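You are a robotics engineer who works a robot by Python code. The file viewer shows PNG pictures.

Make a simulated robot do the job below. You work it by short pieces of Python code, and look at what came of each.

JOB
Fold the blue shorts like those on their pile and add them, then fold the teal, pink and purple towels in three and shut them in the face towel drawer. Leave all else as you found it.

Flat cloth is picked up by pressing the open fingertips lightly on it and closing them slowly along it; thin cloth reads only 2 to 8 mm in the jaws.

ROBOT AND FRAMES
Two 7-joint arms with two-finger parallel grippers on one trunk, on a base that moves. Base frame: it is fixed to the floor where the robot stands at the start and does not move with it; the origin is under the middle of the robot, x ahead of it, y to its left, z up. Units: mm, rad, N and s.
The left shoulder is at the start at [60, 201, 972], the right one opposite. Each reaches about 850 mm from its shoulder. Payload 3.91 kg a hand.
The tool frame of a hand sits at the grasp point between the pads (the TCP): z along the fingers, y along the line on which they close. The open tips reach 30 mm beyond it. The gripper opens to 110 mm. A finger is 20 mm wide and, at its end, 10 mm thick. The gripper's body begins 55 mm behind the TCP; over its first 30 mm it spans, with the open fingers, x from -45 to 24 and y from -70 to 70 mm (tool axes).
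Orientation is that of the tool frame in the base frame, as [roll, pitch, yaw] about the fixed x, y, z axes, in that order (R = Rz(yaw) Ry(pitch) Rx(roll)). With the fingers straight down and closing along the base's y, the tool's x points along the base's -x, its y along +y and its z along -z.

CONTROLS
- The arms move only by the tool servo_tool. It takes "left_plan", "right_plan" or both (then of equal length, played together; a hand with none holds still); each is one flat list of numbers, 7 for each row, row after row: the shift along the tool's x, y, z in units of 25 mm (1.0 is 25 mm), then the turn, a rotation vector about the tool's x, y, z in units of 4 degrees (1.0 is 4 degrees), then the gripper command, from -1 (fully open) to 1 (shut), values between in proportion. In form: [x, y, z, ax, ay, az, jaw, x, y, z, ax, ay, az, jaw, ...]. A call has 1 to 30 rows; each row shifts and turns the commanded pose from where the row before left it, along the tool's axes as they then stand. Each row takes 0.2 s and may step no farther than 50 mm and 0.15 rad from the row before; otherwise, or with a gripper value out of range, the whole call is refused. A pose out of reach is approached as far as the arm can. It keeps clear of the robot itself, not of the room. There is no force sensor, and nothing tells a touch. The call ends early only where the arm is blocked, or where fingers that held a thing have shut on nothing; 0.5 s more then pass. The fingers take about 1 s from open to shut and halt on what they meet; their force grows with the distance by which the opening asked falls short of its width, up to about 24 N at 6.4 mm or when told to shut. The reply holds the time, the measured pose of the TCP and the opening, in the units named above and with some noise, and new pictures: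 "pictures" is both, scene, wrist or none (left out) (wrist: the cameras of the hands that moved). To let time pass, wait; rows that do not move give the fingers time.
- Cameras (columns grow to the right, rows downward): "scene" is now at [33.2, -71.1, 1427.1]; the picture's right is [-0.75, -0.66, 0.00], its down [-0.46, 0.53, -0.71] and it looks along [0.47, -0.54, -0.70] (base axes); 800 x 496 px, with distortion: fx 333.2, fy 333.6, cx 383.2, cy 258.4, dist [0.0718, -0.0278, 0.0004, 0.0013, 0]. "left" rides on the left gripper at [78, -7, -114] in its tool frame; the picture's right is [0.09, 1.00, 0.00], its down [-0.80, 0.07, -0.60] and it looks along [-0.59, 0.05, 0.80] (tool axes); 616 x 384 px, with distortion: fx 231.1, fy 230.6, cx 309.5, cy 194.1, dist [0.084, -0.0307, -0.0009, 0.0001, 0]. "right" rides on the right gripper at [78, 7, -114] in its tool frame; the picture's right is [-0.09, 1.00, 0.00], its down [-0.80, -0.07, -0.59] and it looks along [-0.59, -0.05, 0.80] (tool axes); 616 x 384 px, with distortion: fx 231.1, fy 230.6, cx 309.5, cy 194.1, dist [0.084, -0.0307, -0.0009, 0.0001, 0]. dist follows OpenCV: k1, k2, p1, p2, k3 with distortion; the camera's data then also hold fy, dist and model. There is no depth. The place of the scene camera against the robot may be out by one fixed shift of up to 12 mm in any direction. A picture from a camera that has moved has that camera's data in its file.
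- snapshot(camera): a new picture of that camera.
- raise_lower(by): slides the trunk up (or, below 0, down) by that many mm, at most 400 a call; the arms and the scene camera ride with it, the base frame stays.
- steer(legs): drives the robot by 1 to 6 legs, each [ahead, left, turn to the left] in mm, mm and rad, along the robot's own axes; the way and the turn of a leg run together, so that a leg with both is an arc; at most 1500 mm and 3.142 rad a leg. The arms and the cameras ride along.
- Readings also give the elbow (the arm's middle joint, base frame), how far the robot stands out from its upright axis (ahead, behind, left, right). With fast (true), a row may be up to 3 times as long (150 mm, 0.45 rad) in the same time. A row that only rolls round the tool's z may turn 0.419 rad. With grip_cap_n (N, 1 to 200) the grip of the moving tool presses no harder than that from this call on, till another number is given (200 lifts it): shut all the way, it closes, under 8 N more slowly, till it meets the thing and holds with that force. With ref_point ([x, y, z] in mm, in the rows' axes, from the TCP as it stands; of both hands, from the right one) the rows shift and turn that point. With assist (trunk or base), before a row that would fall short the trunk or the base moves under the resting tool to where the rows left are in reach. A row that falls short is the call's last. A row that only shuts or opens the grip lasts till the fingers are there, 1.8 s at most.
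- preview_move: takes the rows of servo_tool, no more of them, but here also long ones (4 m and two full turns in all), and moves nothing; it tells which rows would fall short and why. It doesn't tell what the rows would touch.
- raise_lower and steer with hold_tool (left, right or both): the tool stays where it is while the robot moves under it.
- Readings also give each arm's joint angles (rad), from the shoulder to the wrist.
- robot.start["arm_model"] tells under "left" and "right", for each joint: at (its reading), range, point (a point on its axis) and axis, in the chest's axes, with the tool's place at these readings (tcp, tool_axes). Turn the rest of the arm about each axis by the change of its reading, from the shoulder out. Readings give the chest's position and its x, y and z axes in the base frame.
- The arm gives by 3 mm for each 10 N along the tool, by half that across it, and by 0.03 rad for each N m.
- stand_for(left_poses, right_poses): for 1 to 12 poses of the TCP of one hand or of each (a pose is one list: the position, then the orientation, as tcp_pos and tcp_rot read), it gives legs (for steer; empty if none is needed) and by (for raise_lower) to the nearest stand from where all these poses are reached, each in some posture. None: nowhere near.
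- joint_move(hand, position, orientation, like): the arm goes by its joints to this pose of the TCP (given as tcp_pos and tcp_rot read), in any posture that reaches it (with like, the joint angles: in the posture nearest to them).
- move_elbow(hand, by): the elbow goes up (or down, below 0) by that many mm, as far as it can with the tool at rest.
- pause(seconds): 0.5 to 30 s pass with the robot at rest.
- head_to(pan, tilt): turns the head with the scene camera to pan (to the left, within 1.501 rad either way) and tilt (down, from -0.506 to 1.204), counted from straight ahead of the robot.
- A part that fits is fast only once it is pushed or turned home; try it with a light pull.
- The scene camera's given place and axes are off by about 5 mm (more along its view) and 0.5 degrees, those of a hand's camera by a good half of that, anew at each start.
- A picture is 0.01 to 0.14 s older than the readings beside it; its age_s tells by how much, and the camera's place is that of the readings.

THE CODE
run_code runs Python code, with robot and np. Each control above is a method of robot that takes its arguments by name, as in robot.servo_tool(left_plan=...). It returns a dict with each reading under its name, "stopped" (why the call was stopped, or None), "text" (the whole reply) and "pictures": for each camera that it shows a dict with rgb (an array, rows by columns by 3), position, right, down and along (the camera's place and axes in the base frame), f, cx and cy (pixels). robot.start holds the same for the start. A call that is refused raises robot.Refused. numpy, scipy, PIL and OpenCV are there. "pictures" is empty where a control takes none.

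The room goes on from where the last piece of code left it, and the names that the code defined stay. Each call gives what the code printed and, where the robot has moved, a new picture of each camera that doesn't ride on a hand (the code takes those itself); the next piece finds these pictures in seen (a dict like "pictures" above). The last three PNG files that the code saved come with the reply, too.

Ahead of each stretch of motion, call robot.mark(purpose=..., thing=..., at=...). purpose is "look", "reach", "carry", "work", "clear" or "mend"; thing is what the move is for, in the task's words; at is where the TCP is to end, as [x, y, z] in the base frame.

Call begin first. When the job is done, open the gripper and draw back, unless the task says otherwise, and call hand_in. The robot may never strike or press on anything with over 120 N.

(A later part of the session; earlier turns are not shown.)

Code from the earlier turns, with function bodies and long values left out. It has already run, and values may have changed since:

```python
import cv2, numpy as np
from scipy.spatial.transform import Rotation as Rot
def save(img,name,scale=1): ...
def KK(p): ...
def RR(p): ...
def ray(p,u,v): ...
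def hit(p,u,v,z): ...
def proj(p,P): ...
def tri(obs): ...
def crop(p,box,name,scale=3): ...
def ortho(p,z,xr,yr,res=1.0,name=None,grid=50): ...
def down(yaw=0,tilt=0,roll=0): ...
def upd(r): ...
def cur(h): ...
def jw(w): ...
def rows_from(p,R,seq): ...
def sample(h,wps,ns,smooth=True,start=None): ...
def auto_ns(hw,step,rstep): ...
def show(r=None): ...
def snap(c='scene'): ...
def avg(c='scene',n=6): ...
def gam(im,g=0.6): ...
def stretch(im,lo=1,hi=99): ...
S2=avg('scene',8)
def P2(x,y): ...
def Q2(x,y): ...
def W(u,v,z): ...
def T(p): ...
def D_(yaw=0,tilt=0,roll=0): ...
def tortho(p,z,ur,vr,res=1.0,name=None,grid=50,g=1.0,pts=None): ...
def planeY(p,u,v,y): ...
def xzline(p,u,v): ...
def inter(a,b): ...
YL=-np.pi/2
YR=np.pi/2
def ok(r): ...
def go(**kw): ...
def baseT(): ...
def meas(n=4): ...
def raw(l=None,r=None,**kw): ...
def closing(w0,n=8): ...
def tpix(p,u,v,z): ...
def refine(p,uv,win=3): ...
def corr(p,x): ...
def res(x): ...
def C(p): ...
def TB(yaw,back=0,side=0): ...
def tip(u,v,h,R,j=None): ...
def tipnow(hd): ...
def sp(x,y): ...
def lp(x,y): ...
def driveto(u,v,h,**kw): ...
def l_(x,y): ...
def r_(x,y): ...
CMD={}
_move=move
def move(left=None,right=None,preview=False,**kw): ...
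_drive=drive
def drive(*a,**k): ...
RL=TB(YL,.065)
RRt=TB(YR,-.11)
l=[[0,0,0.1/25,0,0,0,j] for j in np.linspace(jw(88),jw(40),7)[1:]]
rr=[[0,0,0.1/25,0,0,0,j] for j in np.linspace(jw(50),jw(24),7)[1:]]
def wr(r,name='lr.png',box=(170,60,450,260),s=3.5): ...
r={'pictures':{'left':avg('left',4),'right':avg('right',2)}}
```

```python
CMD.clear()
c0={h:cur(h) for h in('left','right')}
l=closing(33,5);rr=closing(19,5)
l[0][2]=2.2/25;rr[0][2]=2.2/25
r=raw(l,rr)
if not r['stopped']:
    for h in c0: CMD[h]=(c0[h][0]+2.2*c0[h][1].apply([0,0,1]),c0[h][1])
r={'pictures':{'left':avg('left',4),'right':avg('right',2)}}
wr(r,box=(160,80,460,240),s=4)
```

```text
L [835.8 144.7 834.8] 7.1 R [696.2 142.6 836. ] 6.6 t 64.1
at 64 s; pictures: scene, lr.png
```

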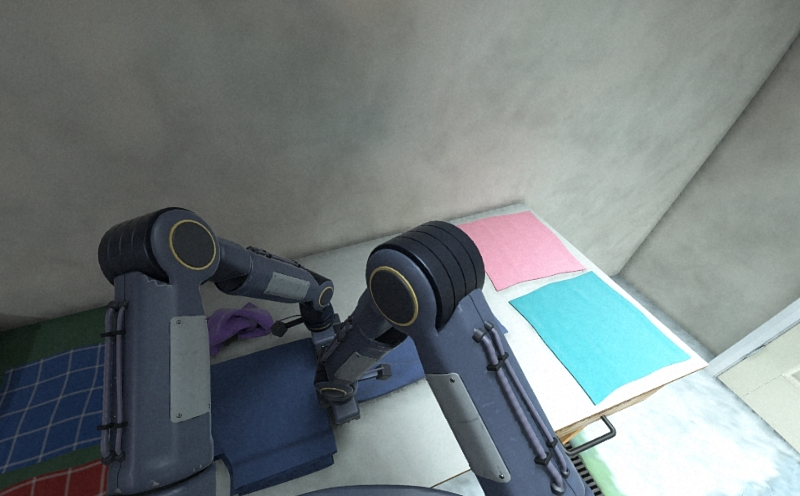

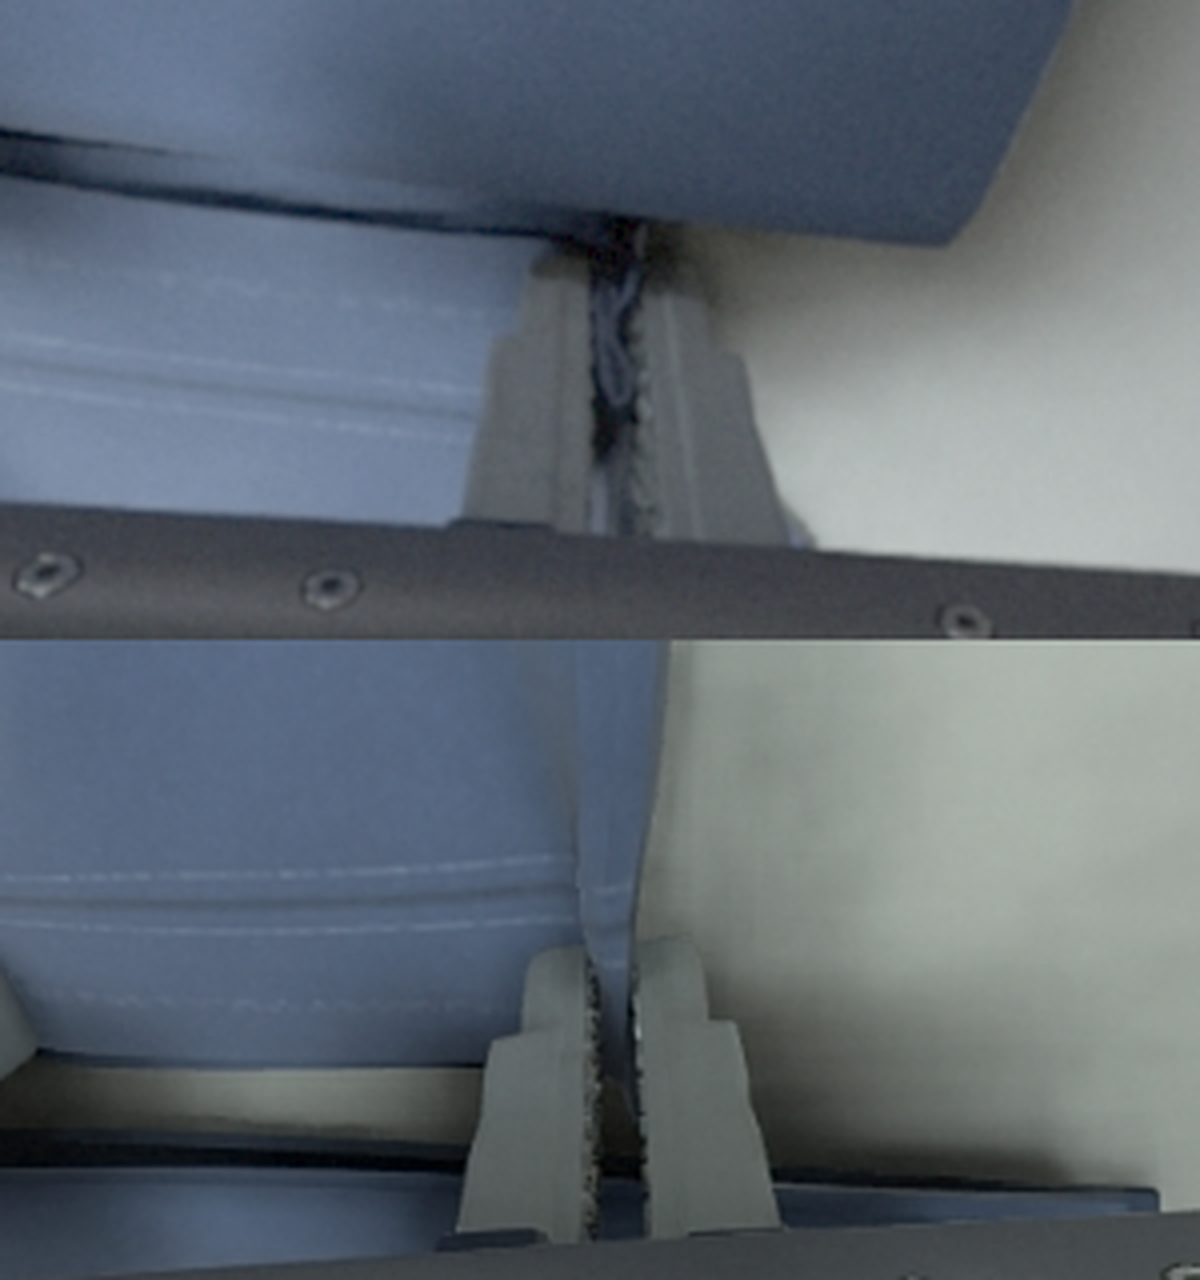

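```python
robot.mark(purpose="carry", thing="blue shorts, onto their pile", at=list(map(float,W(650,350,1330))))
r=go(left=[tip(836,140,25,TB(YL,.065,.08)),tip(830,110,120,TB(YL,.065,.35))],right=[tip(696,136,25,TB(YR,-.11,.08)),tip(692,106,120,TB(YR,-.11,.35))],ns=[2,5],pictures='both')
print(tipnow('left'),tipnow('right'))
save(np.vstack([gam(avg('left',3)['rgb'],.6),gam(r['pictures']['right']['rgb'],.8)]),'lr.png',1.7)
```

```text
preview 7 : every row is in reach
left at [831.5 -71.4 946.9] err [-3.5 -1.4 -2.2] rerr 0.005 w 7.0
right at [694.6 -46.6 948.4] err [ 0.7 -1.6 -0.6] rerr 0.011 w 5.3
[826.8 108.1 117.8] [693.4 104.5 119.4]
at 66 s; pictures: scene, lr.png
```

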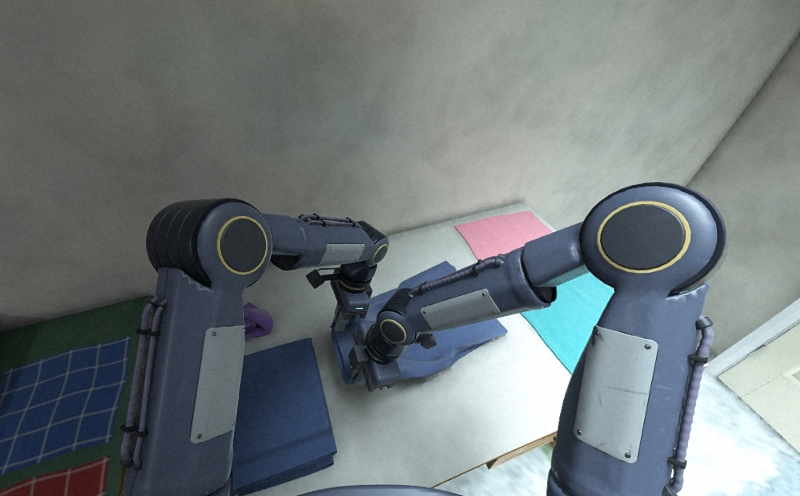

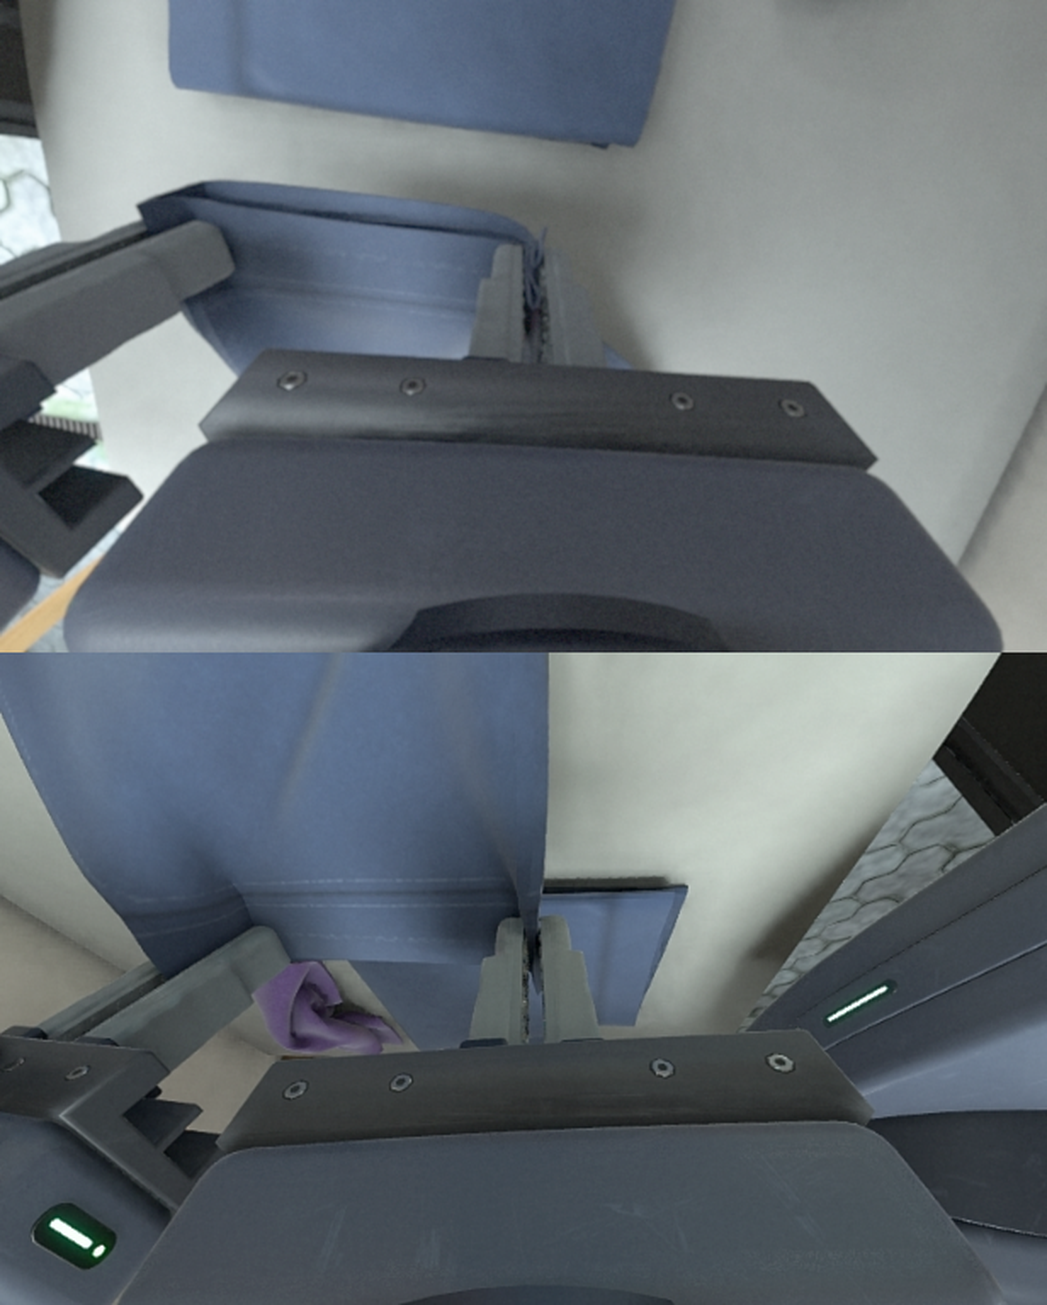

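```python
HALF=68.
def pair(u,v,h,psi,s,j=(None,None),half=None,dh=0):
    hf=half or HALF; Rz=Rot.from_euler('z',psi); e=np.array([np.cos(psi),np.sin(psi)])*hf
    return tip(u+e[0],v+e[1],h+dh,Rz*TB(YL,.065,s),j[0]),tip(u-e[0],v-e[1],h-dh,Rz*TB(YR,-.11,s),j[1])
def gopair(ps,**kw): 
    q=[pair(*p) for p in ps]; return go(left=[a for a,b in q],right=[b for a,b in q],**kw)
def prepair(ps,**kw): 
    q=[pair(*p) for p in ps]; return move(left=[a for a,b in q],right=[b for a,b in q],preview=True,**kw)
r=gopair([(750,85,300,0,.5),(700,130,500,0.1,.5)],step=30,pictures='both')
print(tipnow('left'),tipnow('right')); show()
save(np.vstack([gam(r['pictures']['left']['rgb'],.6),gam(r['pictures']['right']['rgb'],.8)]),'lr.png',1.7)
```

```text
preview 15 : left hand would fall short: row 12, 13, 14, 15 (row 12: joint 6 at its end (1 is at the shoulder); short by 23.0 mm and 0.017 rad; no clear posture reaches the last pose from here; it does with the base 0.0 mm ahead and -200.0 to the left; it does with the tool turned by [-0.017, -0.227, -0.122] rad about the base axes; with assist the robot looks for a place from which the rows are in reach)
right hand would fall short: row 13, 14, 15 (row 13: the arm would meet the other arm; short by 22.0 mm and 0.017 rad; another posture of the arm reaches the last pose; with assist the robot looks for a place from which the rows are in reach)
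Traceback (most recent call last):
  File "code36", line 9, in <module>
    r=gopair([(750,85,300,0,.5),(700,130,500,0.1,.5)],step=30,pictures='both')
  File "code36", line 6, in gopair
    q=[pair(*p) for p in ps]; return go(left=[a for a,b in q],right=[b for a,b in q],**kw)
                                     ~~^^^^^^^^^^^^^^^^^^^^^^^^^^^^^^^^^^^^^^^^^^^^^^^^^^^
  File "code14", line 5, in go
    if not ok(r): raise RuntimeError('not in reach')
                  ^^^^^^^^^^^^^^^^^^^^^^^^^^^^^^^^^^
RuntimeError: not in reach
at 66 s; pictures: scene
```

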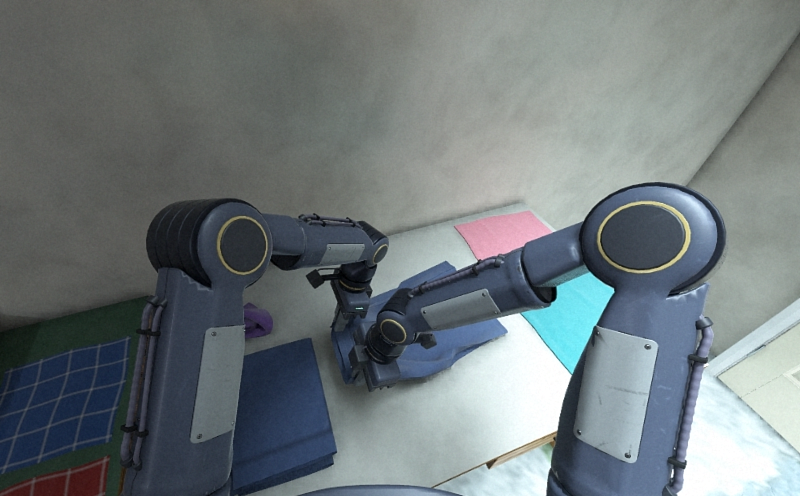

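```python
for ps in ([(750,95,300,0,.3),(680,150,500,0.2,.1)],[(750,95,300,0,.3),(680,170,500,0.3,.0)],[(740,95,300,0.1,.35),(670,180,500,0.5,.15)],
           [(740,95,300,0.1,.35),(670,180,500,0.5,.15),(660,230,510,1.2,.1)],[(740,95,300,0.1,.35),(670,180,500,0.5,.15),(650,260,510,1.57,.1)]):
    print(ps); prepair(ps,step=30)
```

```text
[(750, 95, 300, 0, 0.3), (680, 150, 500, 0.2, 0.1)]
preview 15 : every row is in reach
[(750, 95, 300, 0, 0.3), (680, 170, 500, 0.3, 0.0)]
preview 15 : every row is in reach
[(740, 95, 300, 0.1, 0.35), (670, 180, 500, 0.5, 0.15)]
preview 16 : every row is in reach
[(740, 95, 300, 0.1, 0.35), (670, 180, 500, 0.5, 0.15), (660, 230, 510, 1.2, 0.1)]
preview 22 : every row is in reach
[(740, 95, 300, 0.1, 0.35), (670, 180, 500, 0.5, 0.15), (650, 260, 510, 1.57, 0.1)]
preview 25 : every row is in reach
at 66 s; pictures: scene
```

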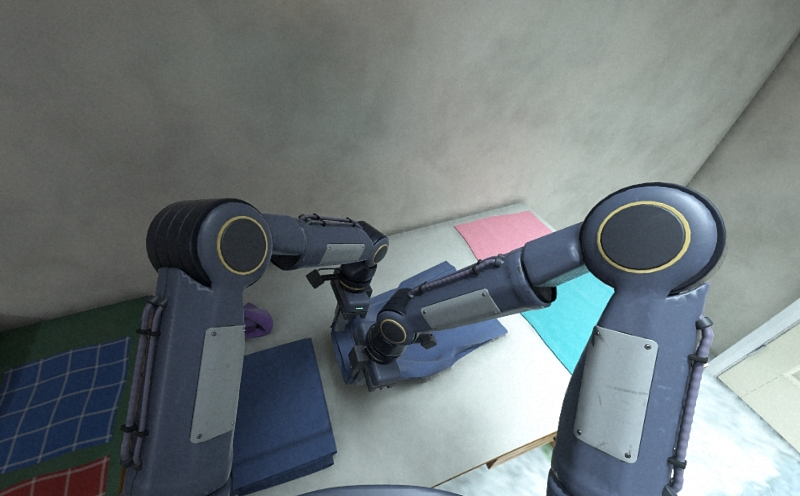

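```python
r=gopair([(750,95,300,0,.33),(685,150,505,0.2,.12)],step=28,pictures='both')
print(tipnow('left'),tipnow('right')); show()
save(np.vstack([gam(r['pictures']['left']['rgb'],.6),gam(r['pictures']['right']['rgb'],.8)]),'lr.png',1.7)
```

```text
preview 16 : every row is in reach
left at [ 767.2    1.7 1333.4] err [-3.9 -3.3 -2.3] rerr 0.006 w 6.8
right at [ 630.4    4.5 1334.9] err [ 0.5 -1.  -0.7] rerr 0.005 w 4.9
[748.5 159.6 502.7] [619.1 135.7 504.3]
left [ 767.2    1.7 1333.4] rot [-3.079 -0.124  1.564] w 6.8 elb [575.0, 194.0, 1442.0] q [-1.127, 0.476, -0.916, 1.049, -0.007, 2.012, -0.771]
right [ 630.4    4.5 1334.9] rot [-3.032  0.122 -1.578] w 4.9 elb [373.0, -195.0, 1428.0] q [-0.45, 0.339, 0.815, 1.304, -0.339, 1.766, -0.901]
base [373.6, 114.2, -0.556] trunk [-556.0, 34.0] out [460.0, 290.0, 290.0, 340.0] t 70.6
at 71 s; pictures: scene, lr.png
```

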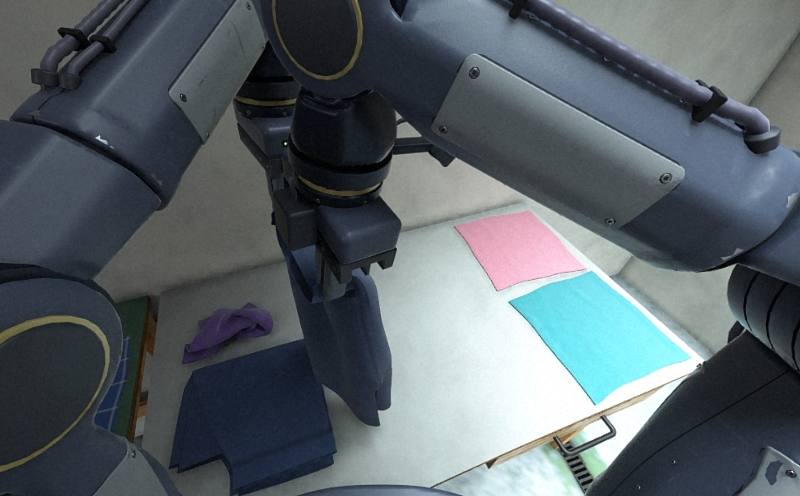

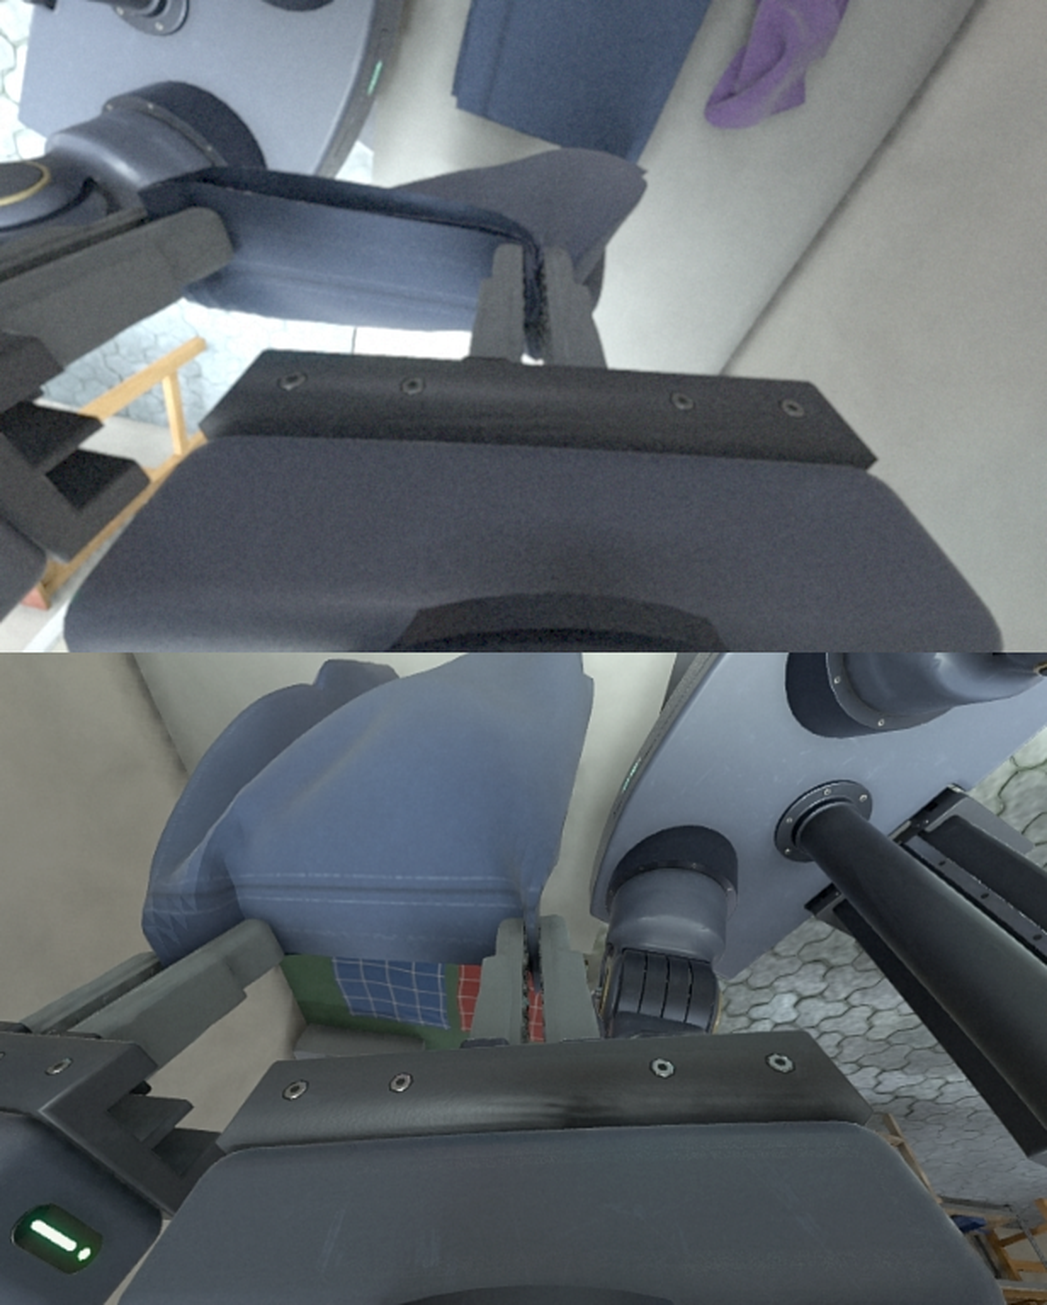

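```python
r=driveto(285,205,0.03)
def pairnow():
    a,b=tipnow('left'),tipnow('right'); d=a-b; return np.round([(a[0]+b[0])/2,(a[1]+b[1])/2,(a[2]+b[2])/2,np.arctan2(d[1],d[0]),np.linalg.norm(d)/2],3)
print(pairnow())
prepair([(610,270,505,np.pi/2,.1)],step=28,rstep=.1)
prepair([(610,270,505,np.pi/2,.1),(640,270,450,np.pi/2,.1),(860,270,290,np.pi/2,.15),(640,270,50,np.pi/2,.15)],step=28,rstep=.1)
```

```text
base(T) [2.87912e+02 2.04852e+02 3.30000e-02] L [673.1 330.4 502.7] R [561.9 259.9 504.4]
[6.1750e+02 2.9515e+02 5.0355e+02 5.6500e-01 6.5838e+01]
preview 10 : every row is in reach
preview 35 : every row is in reach
at 77 s; pictures: scene
```

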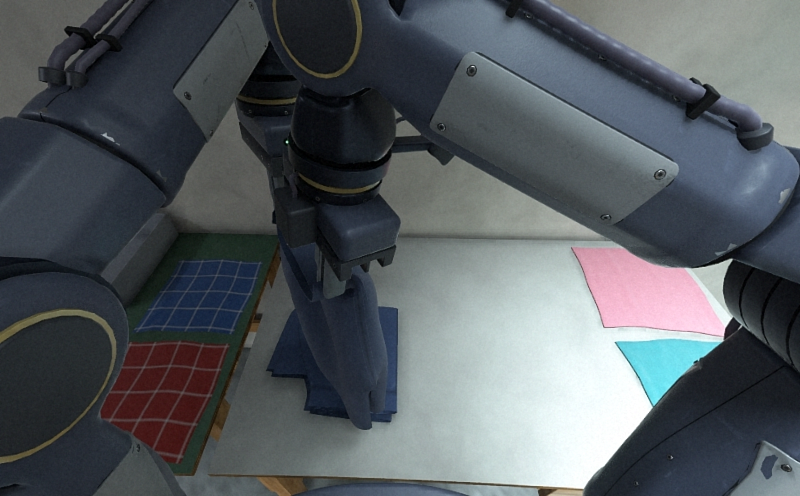

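```python
HALF=67.
r=gopair([(615,266,505,np.pi/2,.1)],step=28,rstep=.09,pictures='both')
print(pairnow()); show()
S=C(avg('scene',4));L11=avg('left',3);R11=avg('right',3)
save(np.vstack([gam(L11['rgb'],.6),gam(R11['rgb'],.7)]),'lr.png',1.7)
save(gam(S['rgb'][200:480,200:460],.65),'a.png',4)
```

```text
preview 12 : every row is in reach
left at [ 672.1  202.6 1335.7] err [-0.7 -0.9 -0.1] rerr 0.004 w 6.6
right at [ 644.9   68.8 1335.8] err [0.2 1.7 0.1] rerr 0.007 w 4.8
[614.65  266.4   505.      1.575  65.501]
left [ 672.1  202.6 1335.7] rot [-3.074 -0.101  2.941] w 6.6 elb [426.0, 346.0, 1450.0] q [-1.511, 0.305, -1.21, 1.276, 0.047, 1.941, 0.297]
right [ 644.9   68.8 1335.8] rot [-3.025  0.098 -0.201] w 4.8 elb [468.0, -170.0, 1411.0] q [-0.18, 0.421, 0.97, 1.196, -0.377, 1.937, -2.035]
base [323.3, 142.6, -0.17] trunk [-556.0, 34.0] out [440.0, 290.0, 290.0, 360.0] t 84.0
at 86 s; pictures: scene, lr.png, a.png
```

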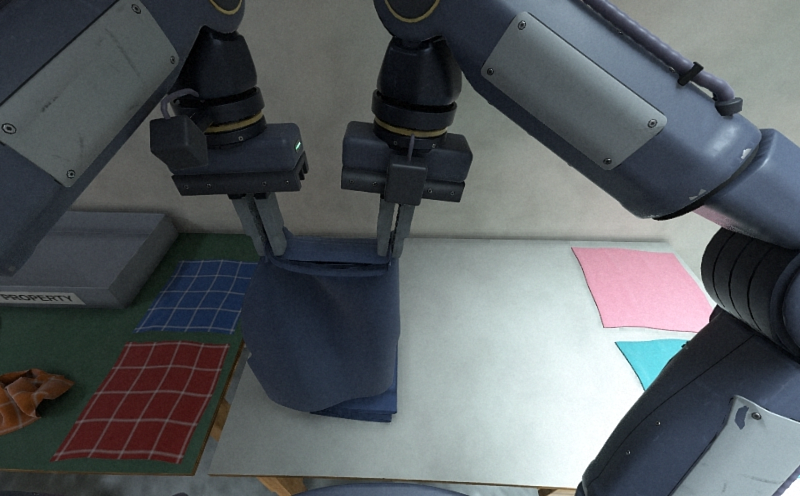

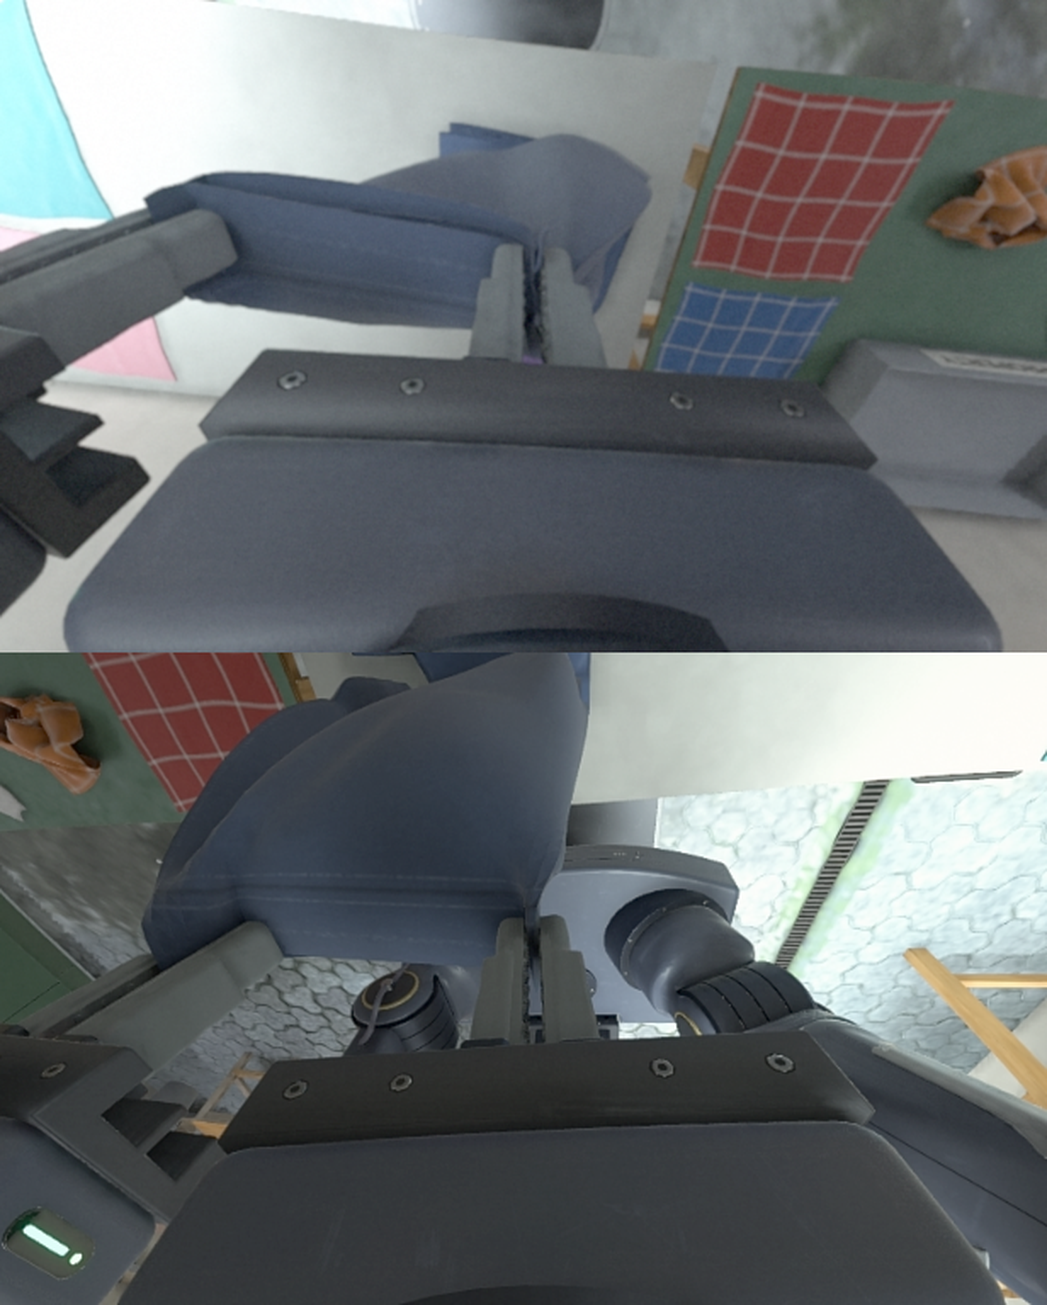

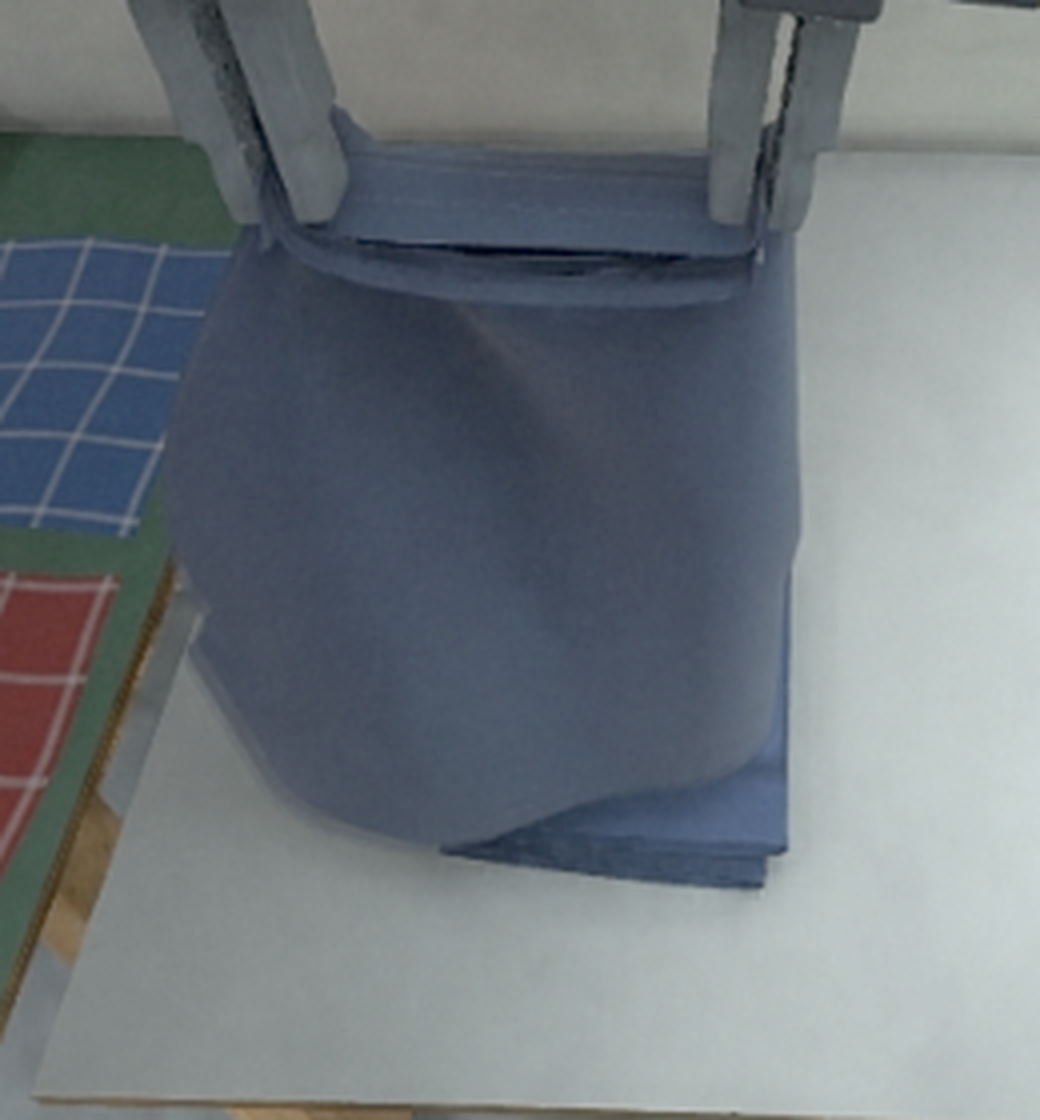

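```python
for uv in[(267,399),(310,411),(350,399),(392,387)]: print(np.round(T(hit(S,*uv,860))))
r=gopair([(650,266,465,np.pi/2,.1),(765,266,385,np.pi/2,.14)],step=18,pictures='both')
print(pairnow())
S=C(avg('scene',4));L11=avg('left',3);R11=avg('right',3)
save(np.vstack([gam(L11['rgb'],.6),gam(R11['rgb'],.7)]),'lr.png',1.7)
save(gam(S['rgb'][200:460,220:440],.6),'a.png',4.5)
```

```text
[622. 452. 860.]
[600. 358. 860.]
[624. 279. 860.]
[651. 192. 860.]
preview 11 : every row is in reach
left at [ 819.6  171.5 1215.8] err [-1.3 -1.5  0.2] rerr 0.006 w 6.6
right at [ 793.2   38.  1215.3] err [ 0.4  1.4 -0.2] rerr 0.007 w 4.8
[764.6   265.8   385.      1.578  65.302]
at 90 s; pictures: scene, lr.png, a.png
```

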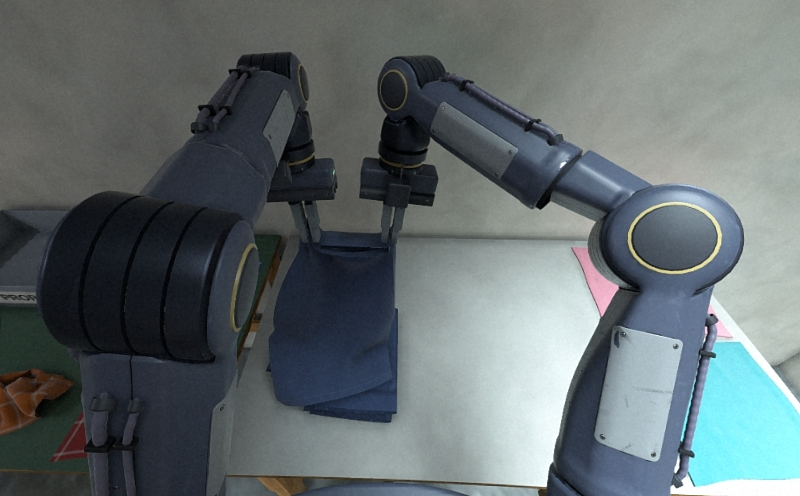

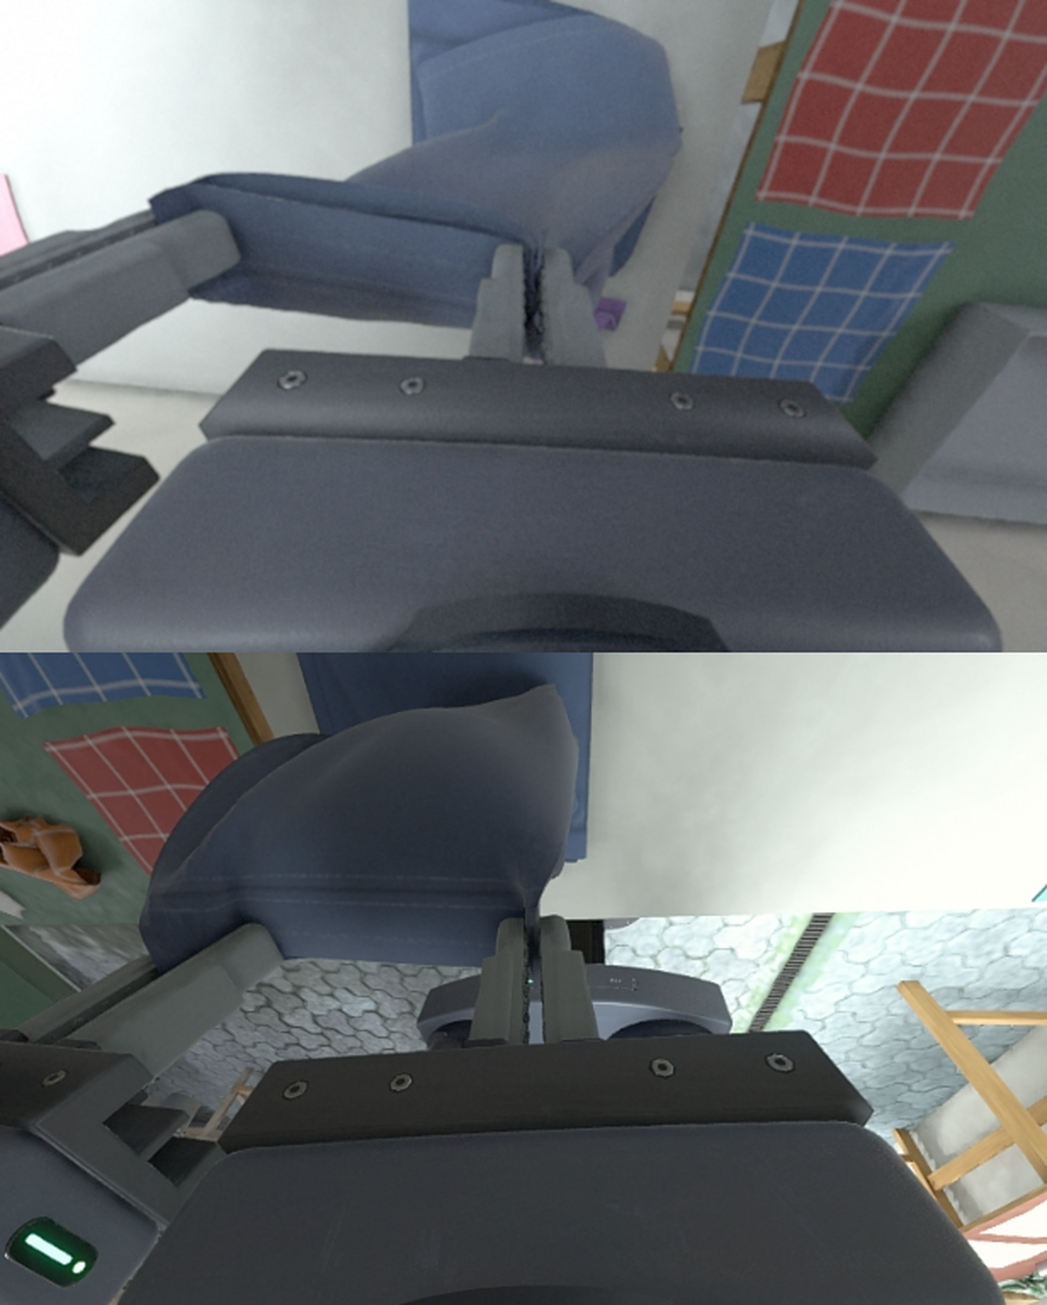

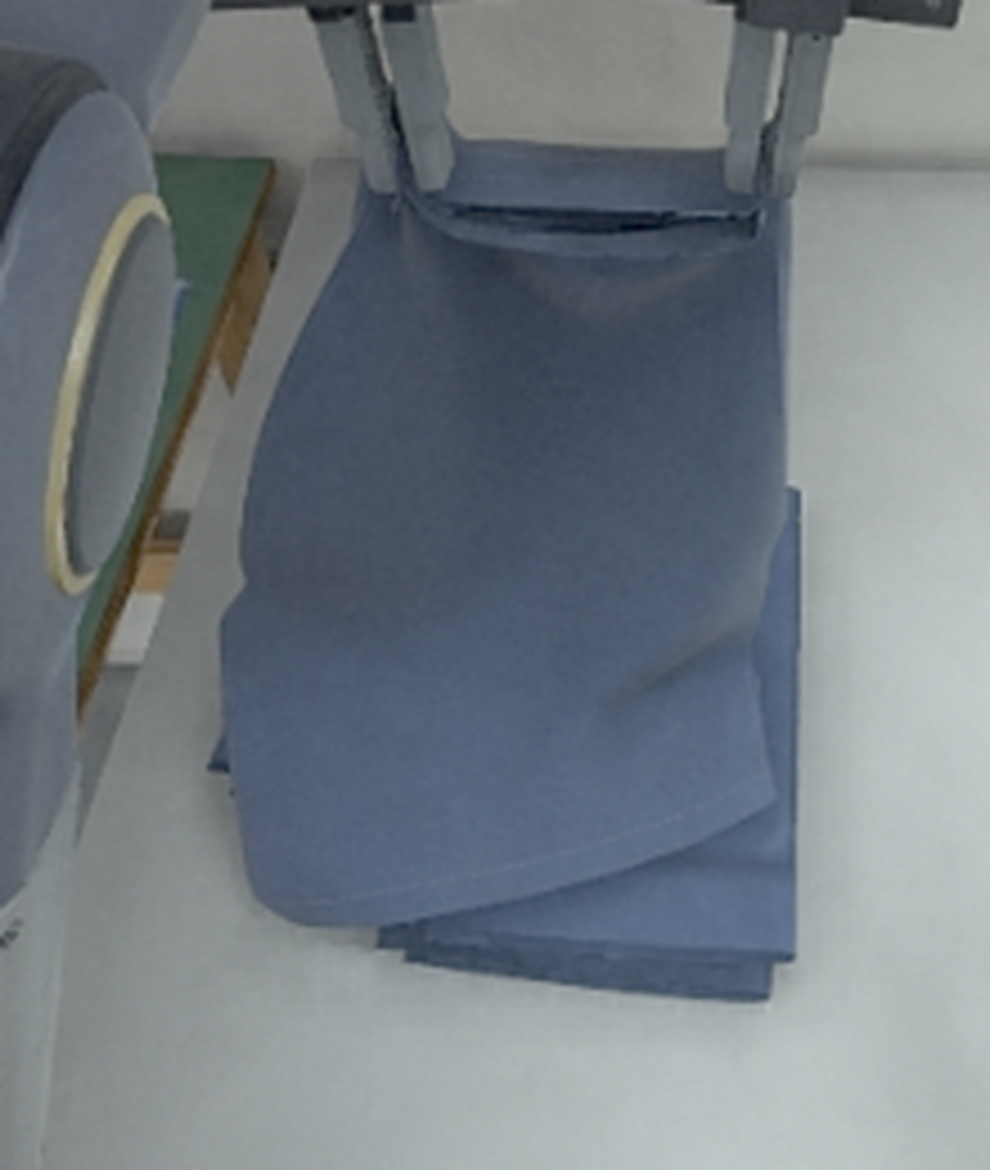

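```python
a=tortho(S,836,(540,940),(120,560),0.6,g=.6);b=tortho(L11,836,(540,940),(120,560),0.6,g=.6)
c=tortho(C(S2),831,(540,940),(120,560),0.6,g=.6)
save(np.hstack([a,b]),'o1.png'); save(c,'o2.png'); save(stretch(S['rgb'][340:425,250:410],1,75),'a.png',8)
```

```text
at 90 s; pictures: o1.png, o2.png, a.png
```

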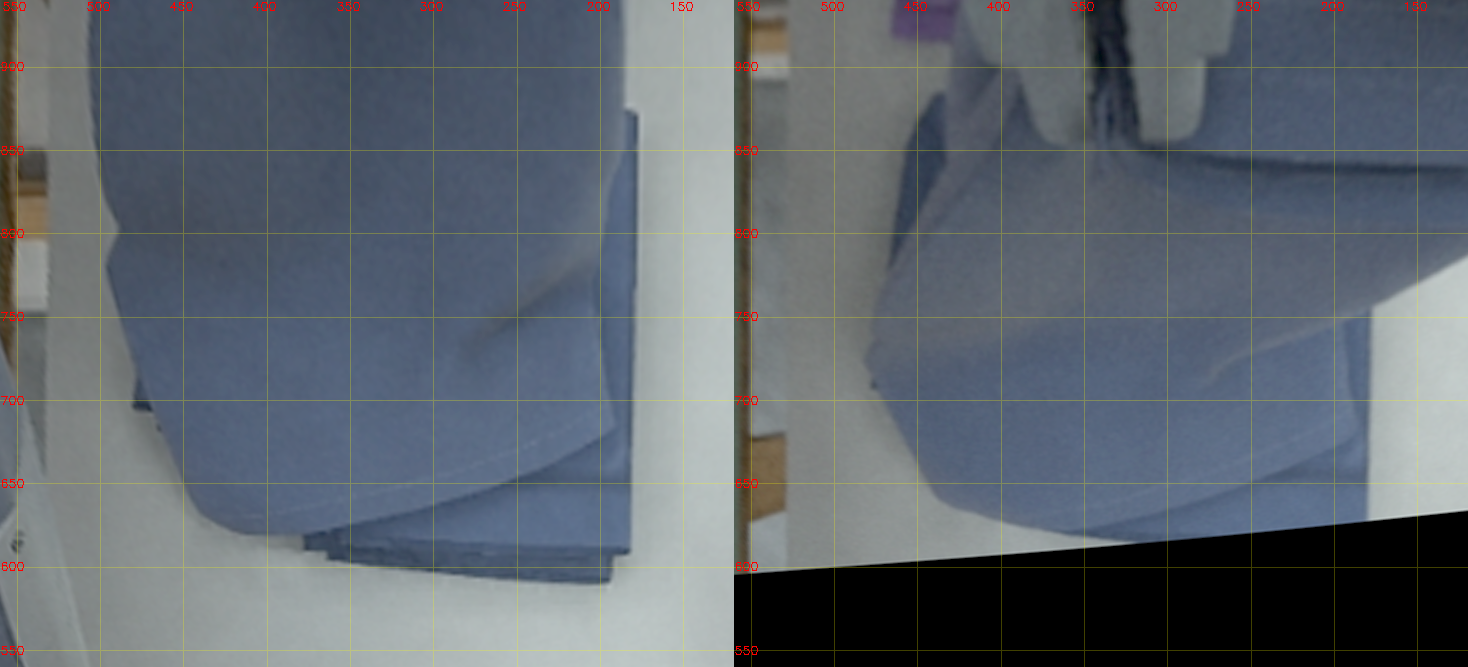

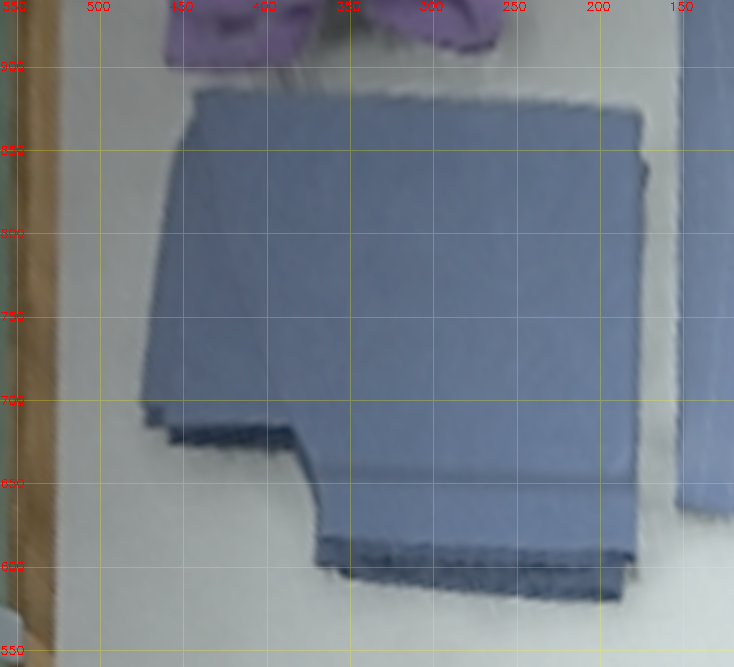

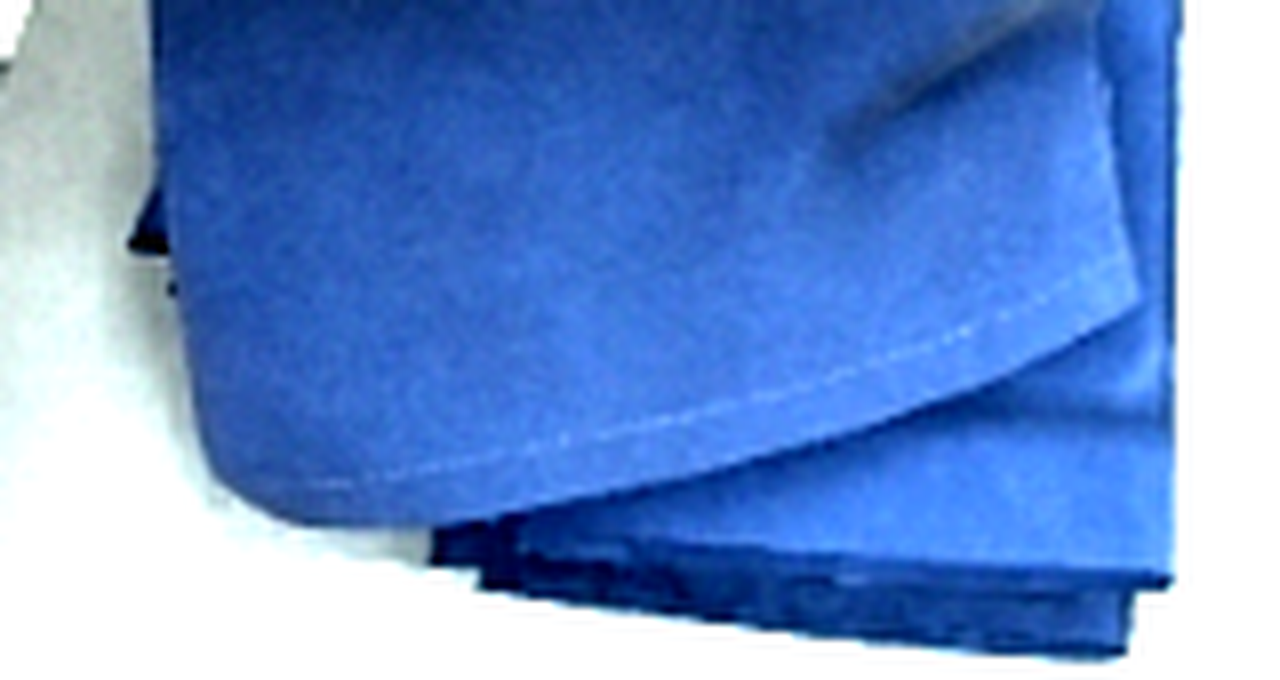

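```python
HALF=66.
q=pair(822,268,385,np.pi/2-.25,.05,dh=4)
r=go(left=[q[0]],right=[q[1]],step=15,rstep=.06,pictures='both'); print(pairnow())
def look3():
    global S,L11,R11
    S=C(avg('scene',4));L11=avg('left',3);R11=avg('right',3)
    save(np.vstack([gam(L11['rgb'],.6),gam(R11['rgb'],.7)]),'lr.png',1.5)
    tortho(S,838,(540,960),(120,560),0.5,'o1.png',g=.6)
look3(); save(stretch(S['rgb'][300:425,250:410],1,75),'a.png',7)
```

```text
preview 5 : every row is in reach
left at [ 889.6  156.6 1220. ] err [-0.6 -0.6  0.1] rerr 0.005 w 6.6
right at [ 830.4   34.9 1212.4] err [0.2 1.1 0.6] rerr 0.007 w 4.8
[821.75  268.2   385.35    1.323  65.096]
at 93 s; pictures: scene, lr.png, o1.png, a.png
```

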